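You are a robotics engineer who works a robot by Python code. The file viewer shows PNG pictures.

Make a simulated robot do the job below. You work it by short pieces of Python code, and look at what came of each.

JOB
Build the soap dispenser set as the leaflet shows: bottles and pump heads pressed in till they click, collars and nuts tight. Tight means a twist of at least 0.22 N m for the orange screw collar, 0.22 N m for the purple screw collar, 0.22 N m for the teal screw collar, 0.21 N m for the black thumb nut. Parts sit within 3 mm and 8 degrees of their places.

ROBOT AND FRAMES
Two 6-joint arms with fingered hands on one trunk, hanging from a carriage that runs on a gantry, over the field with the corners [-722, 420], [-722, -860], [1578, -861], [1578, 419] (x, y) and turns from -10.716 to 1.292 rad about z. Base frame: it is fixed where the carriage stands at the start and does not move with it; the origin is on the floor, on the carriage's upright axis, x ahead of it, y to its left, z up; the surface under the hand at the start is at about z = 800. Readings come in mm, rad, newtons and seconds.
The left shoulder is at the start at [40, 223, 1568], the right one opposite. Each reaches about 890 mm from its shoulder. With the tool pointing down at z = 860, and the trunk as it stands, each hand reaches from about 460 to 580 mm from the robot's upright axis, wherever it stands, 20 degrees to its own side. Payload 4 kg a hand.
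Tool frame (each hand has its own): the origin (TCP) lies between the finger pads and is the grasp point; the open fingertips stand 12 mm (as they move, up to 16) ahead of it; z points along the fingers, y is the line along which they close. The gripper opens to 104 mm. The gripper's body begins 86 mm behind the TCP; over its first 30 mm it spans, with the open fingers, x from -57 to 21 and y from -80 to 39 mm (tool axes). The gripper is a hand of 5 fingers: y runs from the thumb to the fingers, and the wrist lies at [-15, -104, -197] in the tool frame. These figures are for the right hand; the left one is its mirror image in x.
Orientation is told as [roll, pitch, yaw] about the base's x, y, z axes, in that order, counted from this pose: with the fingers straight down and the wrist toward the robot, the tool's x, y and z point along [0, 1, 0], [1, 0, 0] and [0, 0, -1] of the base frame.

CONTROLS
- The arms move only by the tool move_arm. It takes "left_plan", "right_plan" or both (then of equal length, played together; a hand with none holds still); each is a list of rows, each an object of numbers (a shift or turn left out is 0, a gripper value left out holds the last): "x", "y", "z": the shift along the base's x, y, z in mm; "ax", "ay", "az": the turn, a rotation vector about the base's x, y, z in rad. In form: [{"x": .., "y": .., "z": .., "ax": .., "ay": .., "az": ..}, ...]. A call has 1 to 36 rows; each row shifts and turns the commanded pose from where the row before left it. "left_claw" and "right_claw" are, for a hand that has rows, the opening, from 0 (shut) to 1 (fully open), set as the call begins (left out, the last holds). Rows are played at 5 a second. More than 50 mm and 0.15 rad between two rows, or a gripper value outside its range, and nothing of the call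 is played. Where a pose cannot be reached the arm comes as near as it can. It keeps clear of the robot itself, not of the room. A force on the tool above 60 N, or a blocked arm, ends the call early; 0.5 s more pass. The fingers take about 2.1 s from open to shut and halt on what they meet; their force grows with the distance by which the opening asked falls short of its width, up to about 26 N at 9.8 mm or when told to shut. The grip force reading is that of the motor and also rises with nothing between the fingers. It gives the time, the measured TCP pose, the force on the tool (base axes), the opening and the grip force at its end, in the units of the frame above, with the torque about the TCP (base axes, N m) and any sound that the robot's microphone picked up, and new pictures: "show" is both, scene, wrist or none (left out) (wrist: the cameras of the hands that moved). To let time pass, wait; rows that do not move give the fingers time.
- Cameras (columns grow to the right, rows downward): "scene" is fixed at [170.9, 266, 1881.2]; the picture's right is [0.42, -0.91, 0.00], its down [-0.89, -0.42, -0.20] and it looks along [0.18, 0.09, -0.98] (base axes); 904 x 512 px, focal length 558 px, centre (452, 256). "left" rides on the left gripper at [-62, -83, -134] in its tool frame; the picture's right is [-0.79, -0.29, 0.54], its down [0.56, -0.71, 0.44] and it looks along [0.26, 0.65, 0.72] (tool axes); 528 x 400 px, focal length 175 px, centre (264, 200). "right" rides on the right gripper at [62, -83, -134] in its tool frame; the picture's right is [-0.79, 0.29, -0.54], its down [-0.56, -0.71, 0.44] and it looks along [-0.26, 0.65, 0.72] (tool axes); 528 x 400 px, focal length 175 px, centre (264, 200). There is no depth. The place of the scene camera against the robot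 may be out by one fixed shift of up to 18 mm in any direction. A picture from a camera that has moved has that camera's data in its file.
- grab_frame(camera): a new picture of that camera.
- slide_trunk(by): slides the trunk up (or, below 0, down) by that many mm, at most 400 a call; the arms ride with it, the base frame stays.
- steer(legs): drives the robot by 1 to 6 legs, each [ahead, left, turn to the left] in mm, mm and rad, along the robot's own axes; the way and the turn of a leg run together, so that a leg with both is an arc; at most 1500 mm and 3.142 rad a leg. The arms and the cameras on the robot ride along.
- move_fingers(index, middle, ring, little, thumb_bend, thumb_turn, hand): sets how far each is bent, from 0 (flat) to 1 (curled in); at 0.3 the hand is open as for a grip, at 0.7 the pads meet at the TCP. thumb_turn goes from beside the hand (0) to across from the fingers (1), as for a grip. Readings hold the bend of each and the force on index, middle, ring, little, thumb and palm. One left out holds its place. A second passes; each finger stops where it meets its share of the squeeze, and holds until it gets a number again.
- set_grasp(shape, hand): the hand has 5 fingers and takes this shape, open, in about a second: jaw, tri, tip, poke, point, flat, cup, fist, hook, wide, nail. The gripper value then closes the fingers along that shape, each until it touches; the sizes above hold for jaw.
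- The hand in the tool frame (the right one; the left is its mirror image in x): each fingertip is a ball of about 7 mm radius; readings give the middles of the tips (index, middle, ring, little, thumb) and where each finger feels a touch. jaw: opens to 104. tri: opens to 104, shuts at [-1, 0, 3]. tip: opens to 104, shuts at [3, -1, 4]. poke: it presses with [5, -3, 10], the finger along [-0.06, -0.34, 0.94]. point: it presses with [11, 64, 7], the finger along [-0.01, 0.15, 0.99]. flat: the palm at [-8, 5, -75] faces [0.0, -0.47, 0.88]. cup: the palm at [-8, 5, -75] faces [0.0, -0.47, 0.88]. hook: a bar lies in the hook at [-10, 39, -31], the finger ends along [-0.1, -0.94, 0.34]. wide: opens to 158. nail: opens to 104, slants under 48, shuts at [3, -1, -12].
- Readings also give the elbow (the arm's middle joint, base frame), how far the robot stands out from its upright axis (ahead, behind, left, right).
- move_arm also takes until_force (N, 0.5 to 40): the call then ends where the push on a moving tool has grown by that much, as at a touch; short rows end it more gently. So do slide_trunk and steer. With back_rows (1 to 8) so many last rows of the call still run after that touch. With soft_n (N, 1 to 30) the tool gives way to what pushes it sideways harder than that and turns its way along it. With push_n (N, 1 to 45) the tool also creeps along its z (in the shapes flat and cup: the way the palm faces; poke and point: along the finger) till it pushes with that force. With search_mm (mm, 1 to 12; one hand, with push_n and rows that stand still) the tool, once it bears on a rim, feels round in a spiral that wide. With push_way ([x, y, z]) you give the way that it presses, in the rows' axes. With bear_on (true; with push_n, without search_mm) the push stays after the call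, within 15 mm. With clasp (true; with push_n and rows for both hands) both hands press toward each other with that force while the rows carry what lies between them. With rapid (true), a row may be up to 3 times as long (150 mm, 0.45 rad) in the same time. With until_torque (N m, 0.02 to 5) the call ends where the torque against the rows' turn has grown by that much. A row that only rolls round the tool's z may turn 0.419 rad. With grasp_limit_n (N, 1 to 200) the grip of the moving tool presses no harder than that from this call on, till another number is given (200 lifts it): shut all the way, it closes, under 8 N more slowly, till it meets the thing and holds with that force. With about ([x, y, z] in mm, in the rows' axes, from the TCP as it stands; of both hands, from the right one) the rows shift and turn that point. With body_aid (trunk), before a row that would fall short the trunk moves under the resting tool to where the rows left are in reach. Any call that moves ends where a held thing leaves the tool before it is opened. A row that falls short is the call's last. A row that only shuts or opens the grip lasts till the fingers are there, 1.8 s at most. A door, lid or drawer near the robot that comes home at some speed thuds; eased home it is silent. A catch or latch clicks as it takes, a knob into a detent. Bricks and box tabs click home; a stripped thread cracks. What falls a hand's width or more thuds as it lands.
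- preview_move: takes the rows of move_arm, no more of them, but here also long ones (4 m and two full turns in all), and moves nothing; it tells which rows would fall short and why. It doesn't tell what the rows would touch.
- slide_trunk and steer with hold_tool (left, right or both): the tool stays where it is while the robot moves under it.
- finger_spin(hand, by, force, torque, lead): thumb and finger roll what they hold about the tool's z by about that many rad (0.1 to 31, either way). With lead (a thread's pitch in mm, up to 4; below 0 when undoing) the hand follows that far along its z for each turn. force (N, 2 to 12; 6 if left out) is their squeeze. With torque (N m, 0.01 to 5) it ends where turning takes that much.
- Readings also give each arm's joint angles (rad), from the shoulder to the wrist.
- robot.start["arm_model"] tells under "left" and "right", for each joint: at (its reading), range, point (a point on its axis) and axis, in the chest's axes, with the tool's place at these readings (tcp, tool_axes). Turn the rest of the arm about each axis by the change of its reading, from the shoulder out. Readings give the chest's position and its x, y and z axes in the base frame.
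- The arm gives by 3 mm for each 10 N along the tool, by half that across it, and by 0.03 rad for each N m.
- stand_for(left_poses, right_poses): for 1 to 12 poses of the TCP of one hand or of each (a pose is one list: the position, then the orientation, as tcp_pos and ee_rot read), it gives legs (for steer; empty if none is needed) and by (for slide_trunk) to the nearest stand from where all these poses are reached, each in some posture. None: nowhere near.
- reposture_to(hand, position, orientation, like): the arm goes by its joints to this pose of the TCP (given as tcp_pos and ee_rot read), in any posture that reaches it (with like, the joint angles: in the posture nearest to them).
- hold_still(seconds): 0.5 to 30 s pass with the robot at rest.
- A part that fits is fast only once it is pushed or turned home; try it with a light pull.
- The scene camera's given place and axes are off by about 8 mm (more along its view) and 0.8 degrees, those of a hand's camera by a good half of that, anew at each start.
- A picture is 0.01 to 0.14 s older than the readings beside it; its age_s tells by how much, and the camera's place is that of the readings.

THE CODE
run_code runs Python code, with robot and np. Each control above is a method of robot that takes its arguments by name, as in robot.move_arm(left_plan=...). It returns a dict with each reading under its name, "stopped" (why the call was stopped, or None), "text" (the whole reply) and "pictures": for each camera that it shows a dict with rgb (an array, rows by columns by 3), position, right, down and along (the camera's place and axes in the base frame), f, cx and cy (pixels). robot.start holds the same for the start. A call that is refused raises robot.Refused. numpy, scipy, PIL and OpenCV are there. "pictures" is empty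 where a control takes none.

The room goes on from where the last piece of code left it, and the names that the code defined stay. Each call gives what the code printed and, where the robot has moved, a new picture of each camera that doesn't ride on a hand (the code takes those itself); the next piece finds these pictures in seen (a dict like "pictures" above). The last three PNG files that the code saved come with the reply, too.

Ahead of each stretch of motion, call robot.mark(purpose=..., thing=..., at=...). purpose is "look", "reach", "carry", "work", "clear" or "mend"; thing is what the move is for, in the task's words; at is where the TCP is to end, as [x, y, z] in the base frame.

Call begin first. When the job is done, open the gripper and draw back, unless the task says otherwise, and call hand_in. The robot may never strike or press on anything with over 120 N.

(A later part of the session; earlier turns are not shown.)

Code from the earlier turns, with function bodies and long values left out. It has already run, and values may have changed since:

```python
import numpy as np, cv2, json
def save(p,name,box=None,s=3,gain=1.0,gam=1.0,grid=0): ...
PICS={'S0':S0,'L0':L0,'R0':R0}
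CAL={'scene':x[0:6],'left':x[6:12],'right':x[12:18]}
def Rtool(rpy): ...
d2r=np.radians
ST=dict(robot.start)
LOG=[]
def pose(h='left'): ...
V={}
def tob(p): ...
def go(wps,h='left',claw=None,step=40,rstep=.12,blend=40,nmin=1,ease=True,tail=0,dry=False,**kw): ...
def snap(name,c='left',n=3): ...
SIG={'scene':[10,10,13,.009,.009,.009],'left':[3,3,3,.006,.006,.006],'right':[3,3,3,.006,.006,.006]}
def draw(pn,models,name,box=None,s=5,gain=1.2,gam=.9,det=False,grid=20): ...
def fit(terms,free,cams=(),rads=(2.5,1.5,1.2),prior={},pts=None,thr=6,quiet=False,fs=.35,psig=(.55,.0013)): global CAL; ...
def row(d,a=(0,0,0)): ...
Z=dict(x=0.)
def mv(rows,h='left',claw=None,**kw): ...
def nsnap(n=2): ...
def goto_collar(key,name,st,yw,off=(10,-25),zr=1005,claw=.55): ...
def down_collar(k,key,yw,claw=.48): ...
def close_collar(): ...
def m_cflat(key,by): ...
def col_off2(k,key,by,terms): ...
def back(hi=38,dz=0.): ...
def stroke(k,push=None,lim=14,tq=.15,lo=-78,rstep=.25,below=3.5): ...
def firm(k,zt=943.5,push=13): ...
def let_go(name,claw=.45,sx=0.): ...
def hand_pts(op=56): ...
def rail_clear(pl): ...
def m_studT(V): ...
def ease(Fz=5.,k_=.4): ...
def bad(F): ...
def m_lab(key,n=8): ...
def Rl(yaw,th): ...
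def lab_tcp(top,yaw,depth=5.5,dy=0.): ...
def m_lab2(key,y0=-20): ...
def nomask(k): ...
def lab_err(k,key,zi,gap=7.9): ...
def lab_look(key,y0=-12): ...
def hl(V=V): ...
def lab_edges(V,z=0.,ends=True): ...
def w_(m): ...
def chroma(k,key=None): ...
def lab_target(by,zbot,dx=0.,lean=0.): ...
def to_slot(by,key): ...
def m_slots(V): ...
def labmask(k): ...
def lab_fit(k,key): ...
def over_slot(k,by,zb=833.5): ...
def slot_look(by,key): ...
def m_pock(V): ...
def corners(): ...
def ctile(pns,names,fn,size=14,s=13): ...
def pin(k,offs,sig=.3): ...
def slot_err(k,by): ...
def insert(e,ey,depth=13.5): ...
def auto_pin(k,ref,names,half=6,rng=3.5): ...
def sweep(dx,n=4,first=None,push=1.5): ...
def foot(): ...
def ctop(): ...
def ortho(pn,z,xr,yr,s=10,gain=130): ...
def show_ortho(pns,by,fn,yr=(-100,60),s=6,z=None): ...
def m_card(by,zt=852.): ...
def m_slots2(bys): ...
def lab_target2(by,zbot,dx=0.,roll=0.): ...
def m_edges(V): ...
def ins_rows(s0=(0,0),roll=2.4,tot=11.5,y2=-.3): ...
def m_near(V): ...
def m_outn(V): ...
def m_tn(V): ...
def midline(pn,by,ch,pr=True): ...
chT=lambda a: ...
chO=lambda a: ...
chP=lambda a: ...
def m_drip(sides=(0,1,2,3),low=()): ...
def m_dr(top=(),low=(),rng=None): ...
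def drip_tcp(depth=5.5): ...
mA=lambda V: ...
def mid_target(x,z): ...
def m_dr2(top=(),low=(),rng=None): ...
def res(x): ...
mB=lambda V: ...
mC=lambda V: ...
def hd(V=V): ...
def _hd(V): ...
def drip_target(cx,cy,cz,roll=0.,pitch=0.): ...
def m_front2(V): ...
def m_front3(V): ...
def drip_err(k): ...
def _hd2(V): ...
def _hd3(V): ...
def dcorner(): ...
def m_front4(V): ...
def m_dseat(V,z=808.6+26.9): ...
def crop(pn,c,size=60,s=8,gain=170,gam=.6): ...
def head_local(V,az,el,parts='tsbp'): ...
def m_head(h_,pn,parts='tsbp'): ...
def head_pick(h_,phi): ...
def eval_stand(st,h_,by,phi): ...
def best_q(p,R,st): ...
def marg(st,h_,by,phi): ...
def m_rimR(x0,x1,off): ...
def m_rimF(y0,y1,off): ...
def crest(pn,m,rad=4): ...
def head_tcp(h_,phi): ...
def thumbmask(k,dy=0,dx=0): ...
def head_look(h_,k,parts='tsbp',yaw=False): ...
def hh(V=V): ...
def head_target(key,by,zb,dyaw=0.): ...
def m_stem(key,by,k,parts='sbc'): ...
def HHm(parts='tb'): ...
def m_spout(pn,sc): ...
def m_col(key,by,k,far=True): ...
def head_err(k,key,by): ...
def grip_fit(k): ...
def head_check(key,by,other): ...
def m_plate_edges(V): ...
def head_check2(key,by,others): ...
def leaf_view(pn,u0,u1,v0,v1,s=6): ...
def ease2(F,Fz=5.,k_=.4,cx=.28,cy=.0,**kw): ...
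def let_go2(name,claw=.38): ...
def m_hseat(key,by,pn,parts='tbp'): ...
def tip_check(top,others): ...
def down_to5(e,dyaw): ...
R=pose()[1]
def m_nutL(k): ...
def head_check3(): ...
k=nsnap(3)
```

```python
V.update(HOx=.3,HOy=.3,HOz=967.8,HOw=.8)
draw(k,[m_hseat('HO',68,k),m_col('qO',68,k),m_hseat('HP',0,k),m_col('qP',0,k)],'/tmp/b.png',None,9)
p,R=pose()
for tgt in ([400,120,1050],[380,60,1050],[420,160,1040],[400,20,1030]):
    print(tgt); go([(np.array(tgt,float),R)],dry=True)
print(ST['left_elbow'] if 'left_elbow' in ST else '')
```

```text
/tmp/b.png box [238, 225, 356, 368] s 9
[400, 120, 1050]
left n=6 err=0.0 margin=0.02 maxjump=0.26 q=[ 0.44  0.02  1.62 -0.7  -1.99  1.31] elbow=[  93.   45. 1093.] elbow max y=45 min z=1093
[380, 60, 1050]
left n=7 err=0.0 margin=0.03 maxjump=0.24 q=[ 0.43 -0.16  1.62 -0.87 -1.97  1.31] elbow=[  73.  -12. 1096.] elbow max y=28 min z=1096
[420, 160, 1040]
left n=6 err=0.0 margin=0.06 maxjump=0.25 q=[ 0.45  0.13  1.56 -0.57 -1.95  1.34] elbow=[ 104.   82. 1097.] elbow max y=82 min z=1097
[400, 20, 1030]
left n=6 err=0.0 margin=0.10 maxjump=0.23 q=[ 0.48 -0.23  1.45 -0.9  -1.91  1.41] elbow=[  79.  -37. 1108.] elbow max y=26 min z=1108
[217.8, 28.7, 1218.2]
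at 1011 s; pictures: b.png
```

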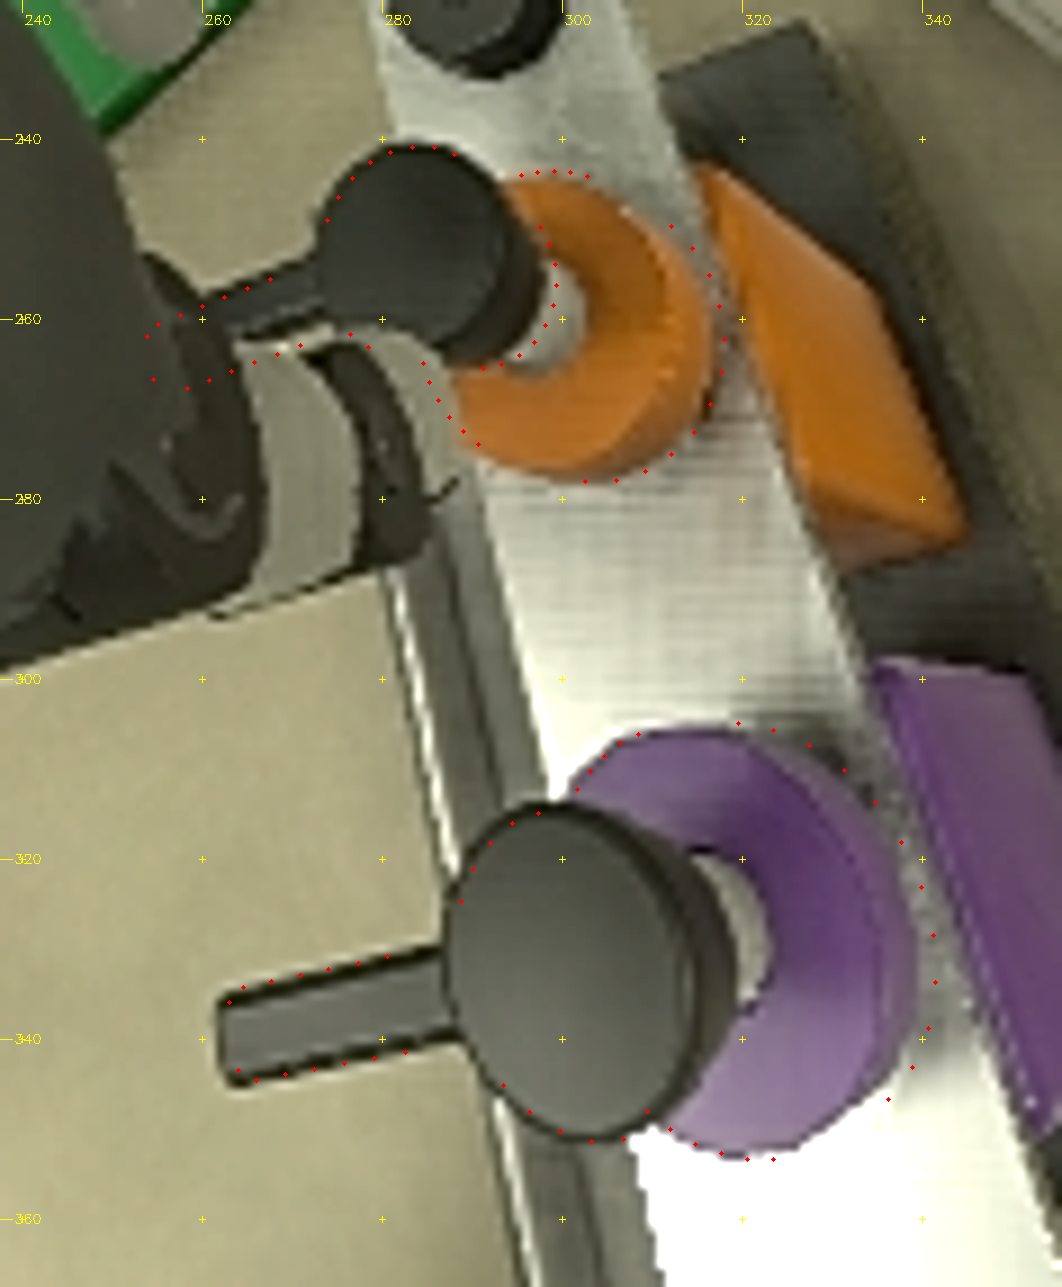

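```python
for tgt,yaw in (([370,0,1030],10),([370,0,1030],-10),([360,-20,1010],0),([380,20,1040],0),([370,0,1030],30)):
    print(tgt,yaw); go([(np.array([520,105,1045.]),Rtool([0,0,d2r(62)])),(np.array(tgt,float),Rtool([0,0,d2r(yaw)]))],dry=True)
print(ST.get('chest_position'),[k for k in ST if 'chest' in k or 'stand' in k])
```

```text
[370, 0, 1030] 10
left n=12 err=0.0 margin=0.17 maxjump=0.24 q=[ 0.2  -0.23  1.98 -0.47 -1.55  0.27] elbow=[  -6.  -16. 1069.] elbow max y=38 min z=1069
[370, 0, 1030] -10
left n=15 err=0.0 margin=0.30 maxjump=0.24 q=[ 0.18 -0.1   2.06 -0.14 -1.59  0.02] elbow=[   2.   27. 1060.] elbow max y=39 min z=1060
[360, -20, 1010] 0
left n=13 err=0.0 margin=0.14 maxjump=0.25 q=[ 0.14 -0.26  1.99 -0.38 -1.48  0.12] elbow=[ -25.  -20. 1066.] elbow max y=38 min z=1066
[380, 20, 1040] 0
left n=13 err=0.0 margin=0.32 maxjump=0.25 q=[ 0.21 -0.08  2.03 -0.23 -1.61  0.17] elbow=[  14.   32. 1062.] elbow max y=39 min z=1062
[370, 0, 1030] 30
left n=9 err=0.0 margin=0.09 maxjump=0.23 q=[ 0.23 -0.31  1.87 -0.74 -1.56  0.58] elbow=[  -3.  -44. 1079.] elbow max y=37 min z=1079
None ['stands out', 'chest position', 'chest axes']
at 1011 s; pictures: none, as the robot has not moved
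```

```python
robot.mark(purpose='clear',thing='soap dispenser set',at=[380,10,1040])
go([(np.array([520,105,1045.]),Rtool([0,0,d2r(64)])),(np.array([380,10,1040.]),Rtool([0,0,d2r(8)]))],claw=.9,tail=1)
k2=nsnap(3);print(k2)
save(PICS[k2],'/tmp/a.png',None,2.5,1.2,.9)
s=snap('SF',c='scene',n=4)
save(s,'/tmp/b.png',(530,140,750,340),6,1.3,.85)
```

```text
t1014.1 stop=None p=[ 379.5   11.2 1042.7] rpy=[ 0.3 -0.4  7.8] F=[0.1, 0.0, 0.1] M=[-0.01, -0.01, 0.01] w=96.5 gf=0.0 ff=[0.0, 0.1, 0.0, 0.0, 0.0, 0.1]
   left joints allow a turn about the tool's z of: [1.92, 0.0]
L223
at 1014 s; pictures: scene, a.png, b.png
```

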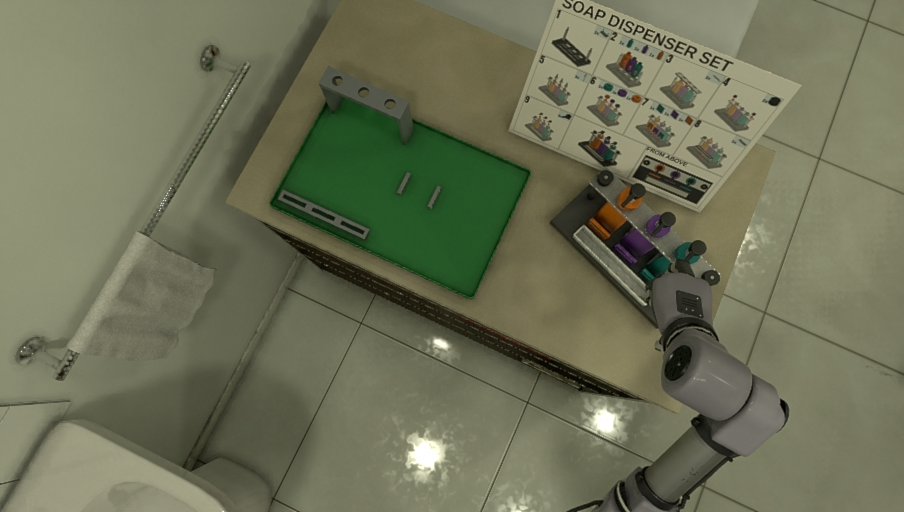

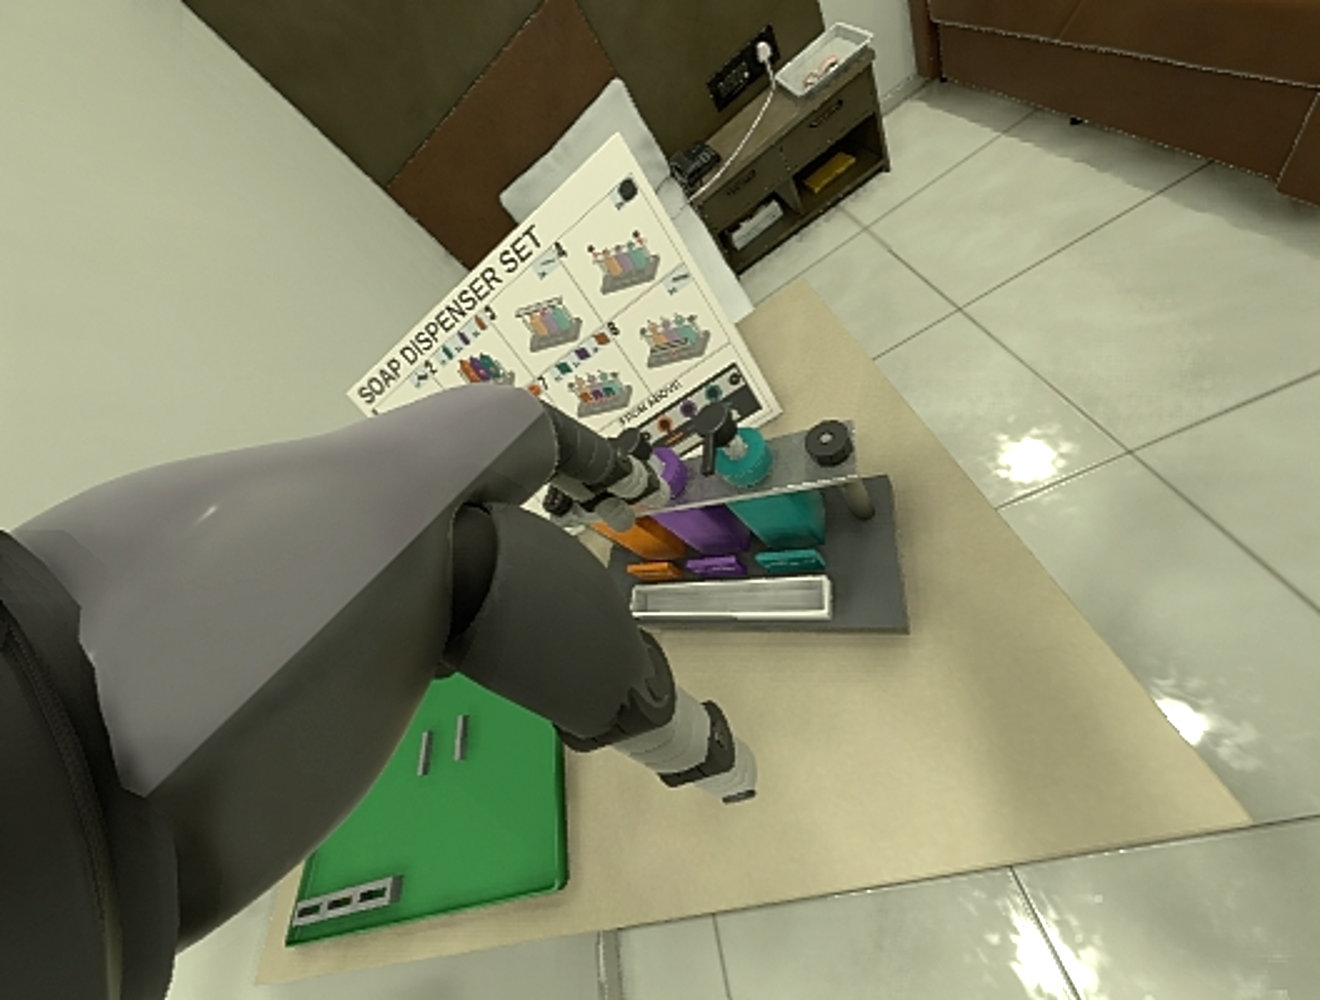

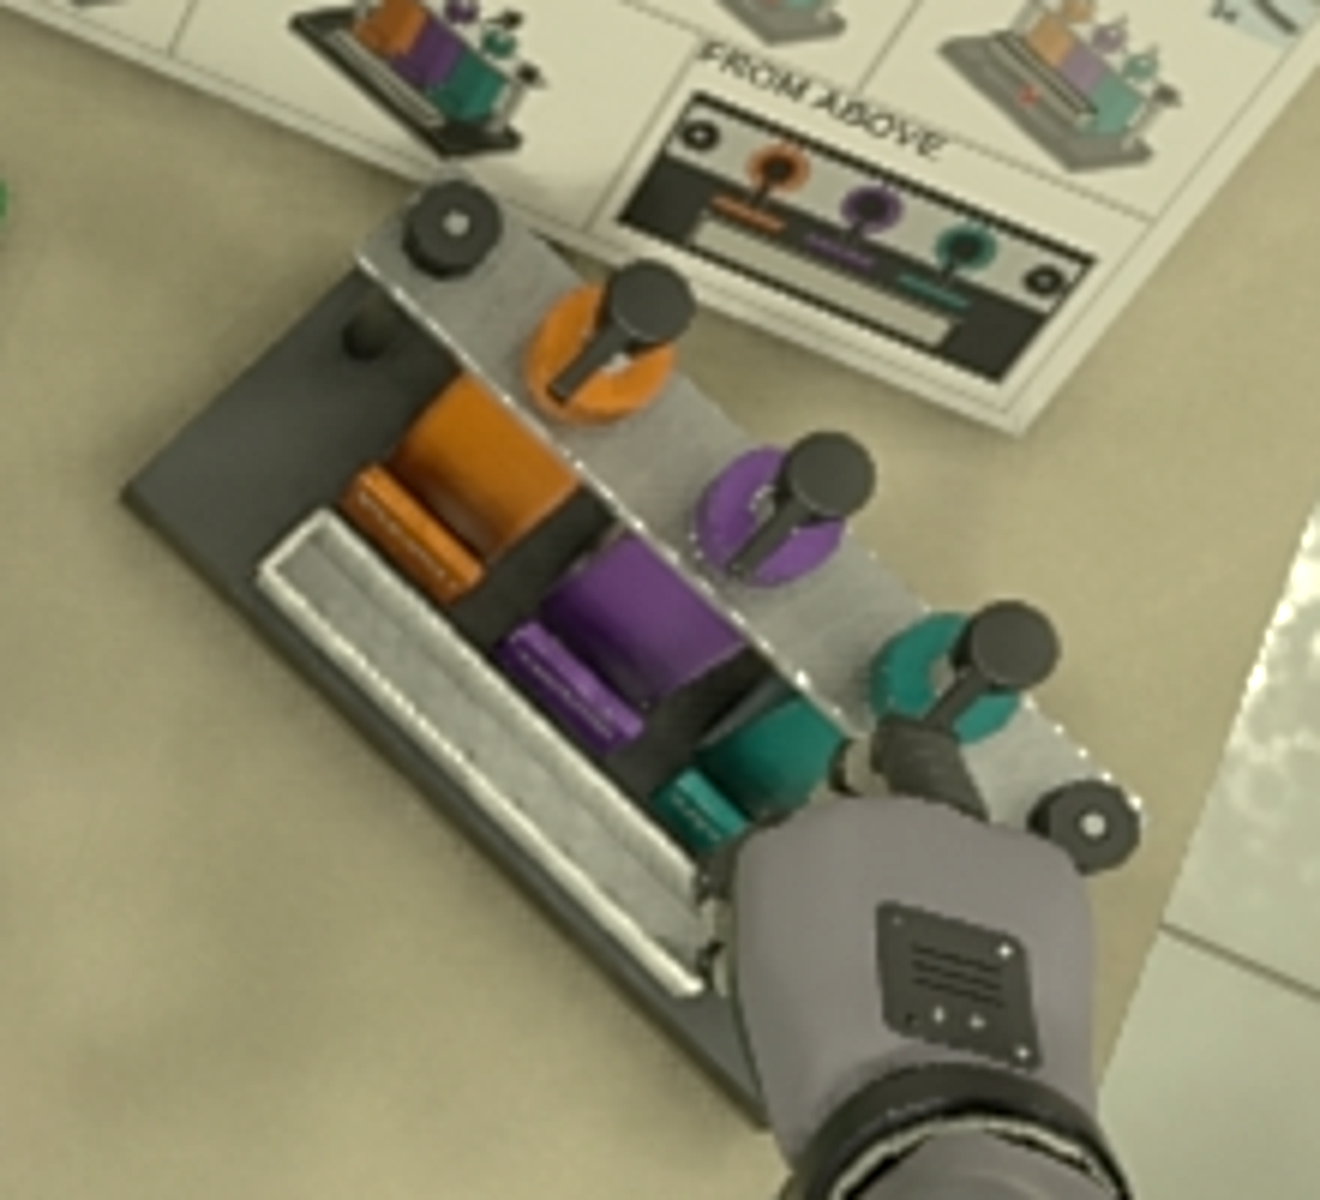

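```python
for L in LOG:
    for l in L.get('text','').split('\n'):
        if 'heard' in l: print(L.get('time_s'),np.round(L.get('left_tcp_pos',[0,0,0])),round(float(tob(np.array(L['left_tcp_pos']))[1])),l[:140])
try:
    T=[]
    for key,by in (('HO',68),('HP',0),('HT',-68)):
        T.append(('SF',m_hseat(key,by,'SF')))
    draw('SF',[m for _,m in T],'/tmp/c.png',(590,160,730,290),9)
    fit([(k,m_hseat('HO',68,k))],['HOz','HOw'],rads=(1.5,1.2))
except Exception as e:
    import traceback;traceback.print_exc()
```

```text
29.4 [505. -36. 905.] -90 heard: snap
54.0 [528.  27. 906.] -23 heard: snap
79.4 [552.  90. 904.] 44 heard: snap
314.5 [488. -78. 944.] -136 heard: pop
322.2 [488. -78. 941.] -136 heard: snap
330.7 [488. -80. 940.] -137 heard: pop
339.1 [488. -78. 939.] -136 heard: snap
347.7 [488. -77. 942.] -135 heard: pop
391.3 [508. -28. 938.] -82 heard: snap
417.7 [505. -27. 958.] -82 heard: pop
420.1 [510. -26. 956.] -79 heard: snap
447.1 [533.  36. 956.] -12 heard: pop
448.7 [532.  35. 955.] -14 heard: snap
501.2 [536.  32. 954.] -15 heard: pop
559.2 [533.  40. 941.] -10 heard: snap
569.8 [533.  41. 940.] -8 heard: pop
571.0 [533.  41. 940.] -9 heard: snap
575.0 [533.  41. 940.] -8 heard: pop
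576.1 [534.  42. 939.] -7 heard: snap
582.8 [ 531.   39. 1008.] -11 heard: pop
587.5 [532.  39. 942.] -10 heard: snap
589.5 [531.  40. 942.] -10 heard: pop
590.9 [533.  38. 940.] -11 heard: snap
620.2 [558. 104. 953.] 60 heard: pop
687.0 [561. 107. 944.] 64 heard: snap
688.5 [562. 106. 944.] 63 heard: pop
689.5 [563. 107. 942.] 64 heard: snap
694.3 [560. 107. 942.] 63 heard: pop
695.2 [558. 106. 940.] 61 heard: snap
729.7 [511. -19. 954.] -72 heard: pop
785.6 [512. -16. 944.] -69 heard: snap
789.1 [514. -16. 945.] -68 heard: pop
792.9 [511. -17. 942.] -70 heard: snap
797.0 [515. -16. 944.] -68 heard: pop
799.4 [515. -16. 940.] -68 heard: snap
803.4 [514. -16. 939.] -68 heard: pop
804.5 [513. -15. 942.] -67 heard: snap
934.9 [515. -16. 996.] -68 heard: pop
938.7 [518. -15. 986.] -66 heard: snap, snap
944.8 [ 516.  -17. 1022.] -68 heard: pop
949.4 [509. -14. 997.] -69 heard: snap
956.9 [506. -16. 998.] -71 heard: pop
958.3 [ 508.  -19. 1019.] -73 heard: snap
977.0 [540.  48. 986.] 1 heard: snap
1003.4 [567. 112. 986.] 70 heard: snap
/tmp/c.png box [590, 160, 730, 290] s 9
HOz=970.30(0.42), HOw=-0.43(0.84)
L222:25:0.21
at 1014 s; pictures: c.png
```

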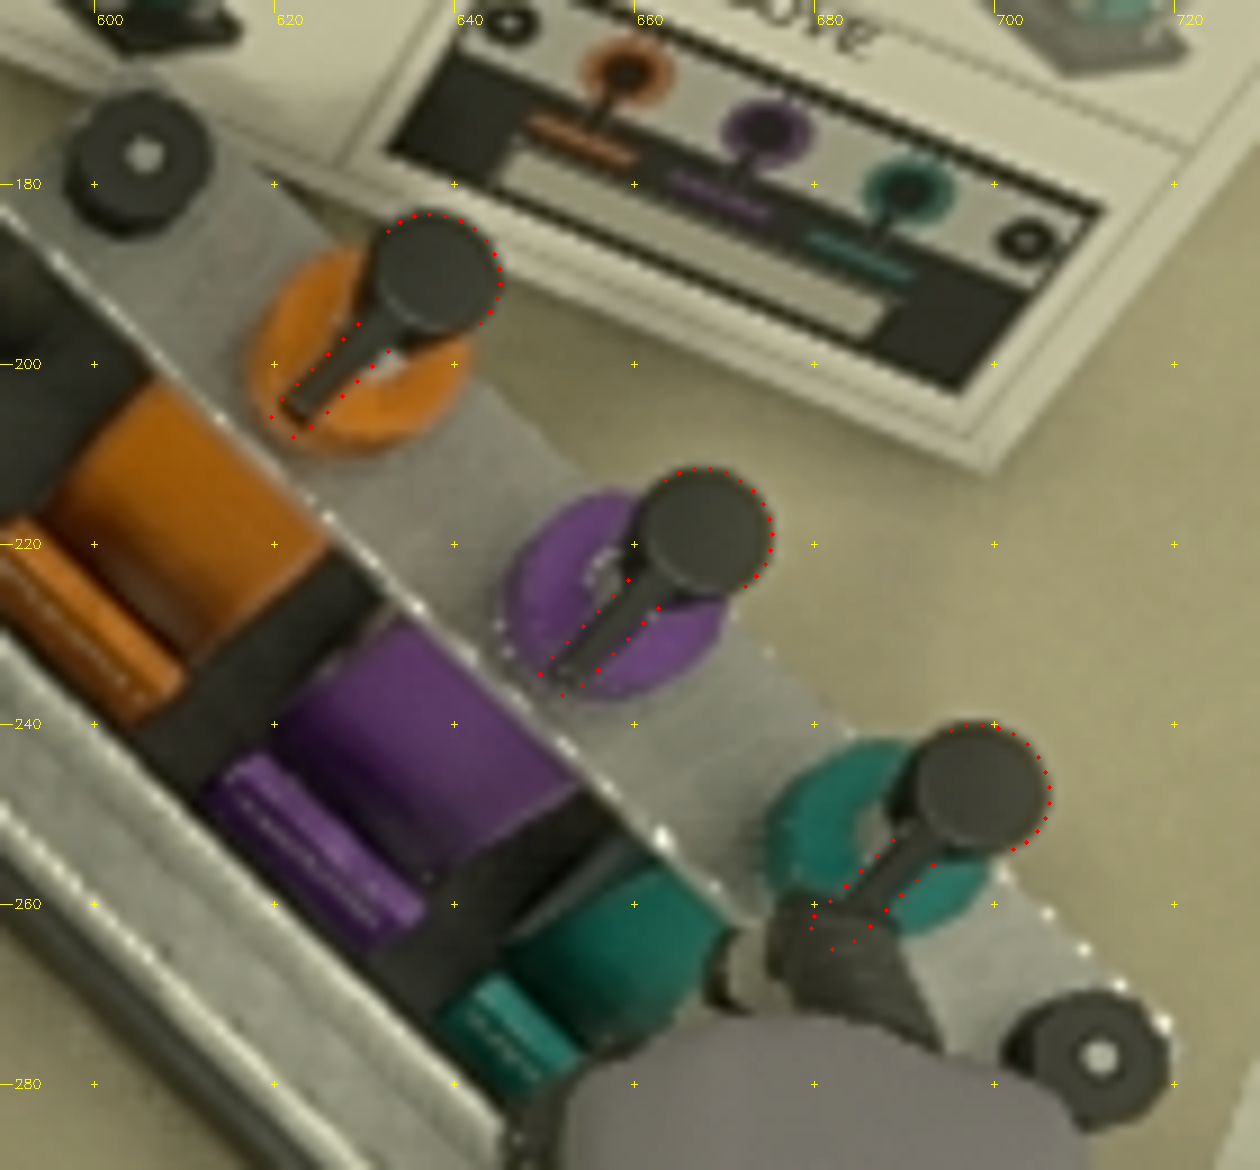

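```python
print([c for c in CAL][-6:], SIG)
V.update(HOz=967.8)
CAL.setdefault(k,np.zeros(6)); CAL.setdefault('SF',np.zeros(6))
T=[(k,m_hseat('HO',68,k,'tb')),(k,m_hseat('HP',0,k)),(k,m_col('qO',68,k)),(k,m_col('qP',0,k)),
   ('SF',m_hseat('HO',68,'SF')),('SF',m_hseat('HP',0,'SF')),('SF',m_hseat('HT',-68,'SF','tb'))]
fit(T,['HOz','HOw','HOx','HOy'],cams=(k,'SF'),rads=(2.,1.5,1.2),prior={'HOx':(V['qOx'],.6),'HOy':(V['qOy'],.6)})
draw(k,[m for p_,m in T if p_==k],'/tmp/b.png',None,8)
```

```text
['L218', 'L219', 'L220', 'L221', 'L222', 'L223'] {'scene': [10, 10, 13, 0.009, 0.009, 0.009], 'left': [3, 3, 3, 0.006, 0.006, 0.006], 'right': [3, 3, 3, 0.006, 0.006, 0.006]}
HOz=968.56(0.46), HOw=0.26(0.67), HOx=0.77(0.22), HOy=0.66(0.22)
L222 [ 1.45 -0.55 -0.24] [-0.02 -0.03  0.01] sd [0.2  0.13 0.36]
SF [0. 0. 0.] [0. 0. 0.] sd [0.55 0.55 0.55]
L222:19:0.18 L222:22:0.23 L222:17:0.17 L222:21:0.19 SF:27:0.16 SF:27:0.17 SF:14:0.19
/tmp/b.png box [246, 225, 354, 368] s 8
at 1014 s; pictures: b.png
```

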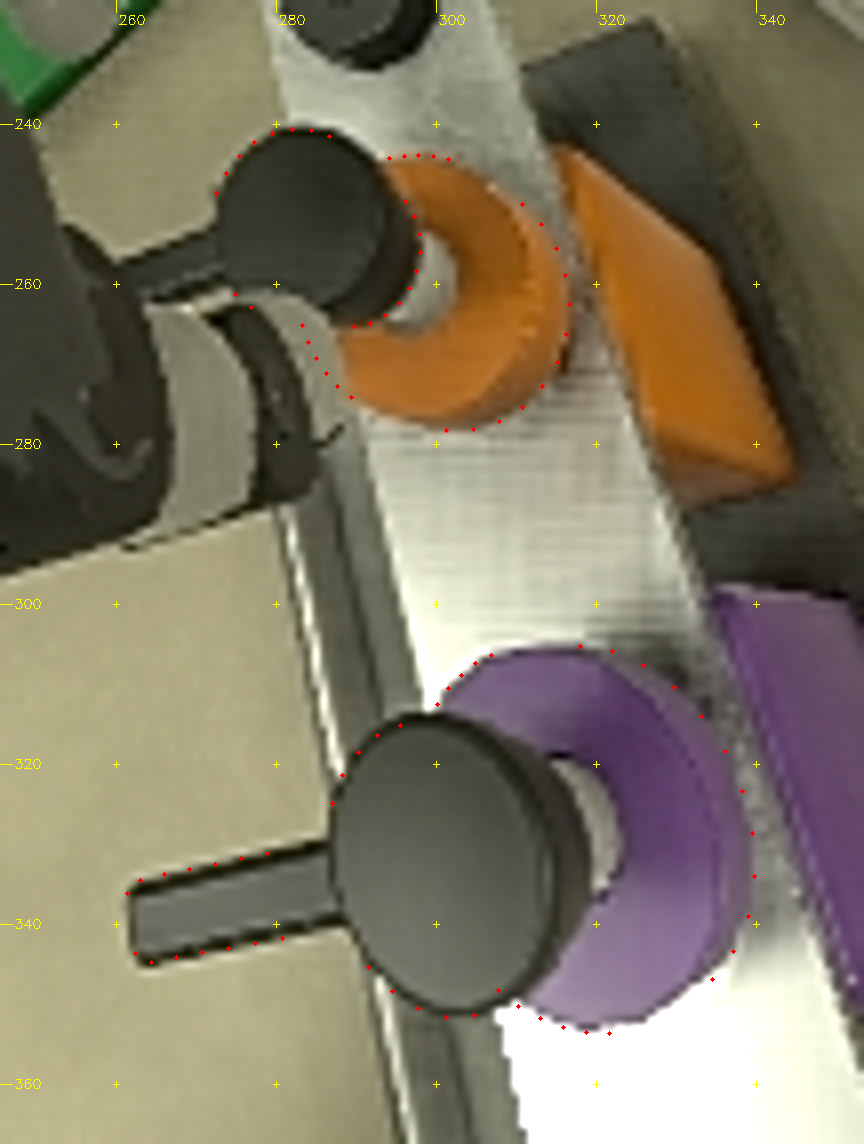

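Request:
hand_in()

```text
Handed in.
```

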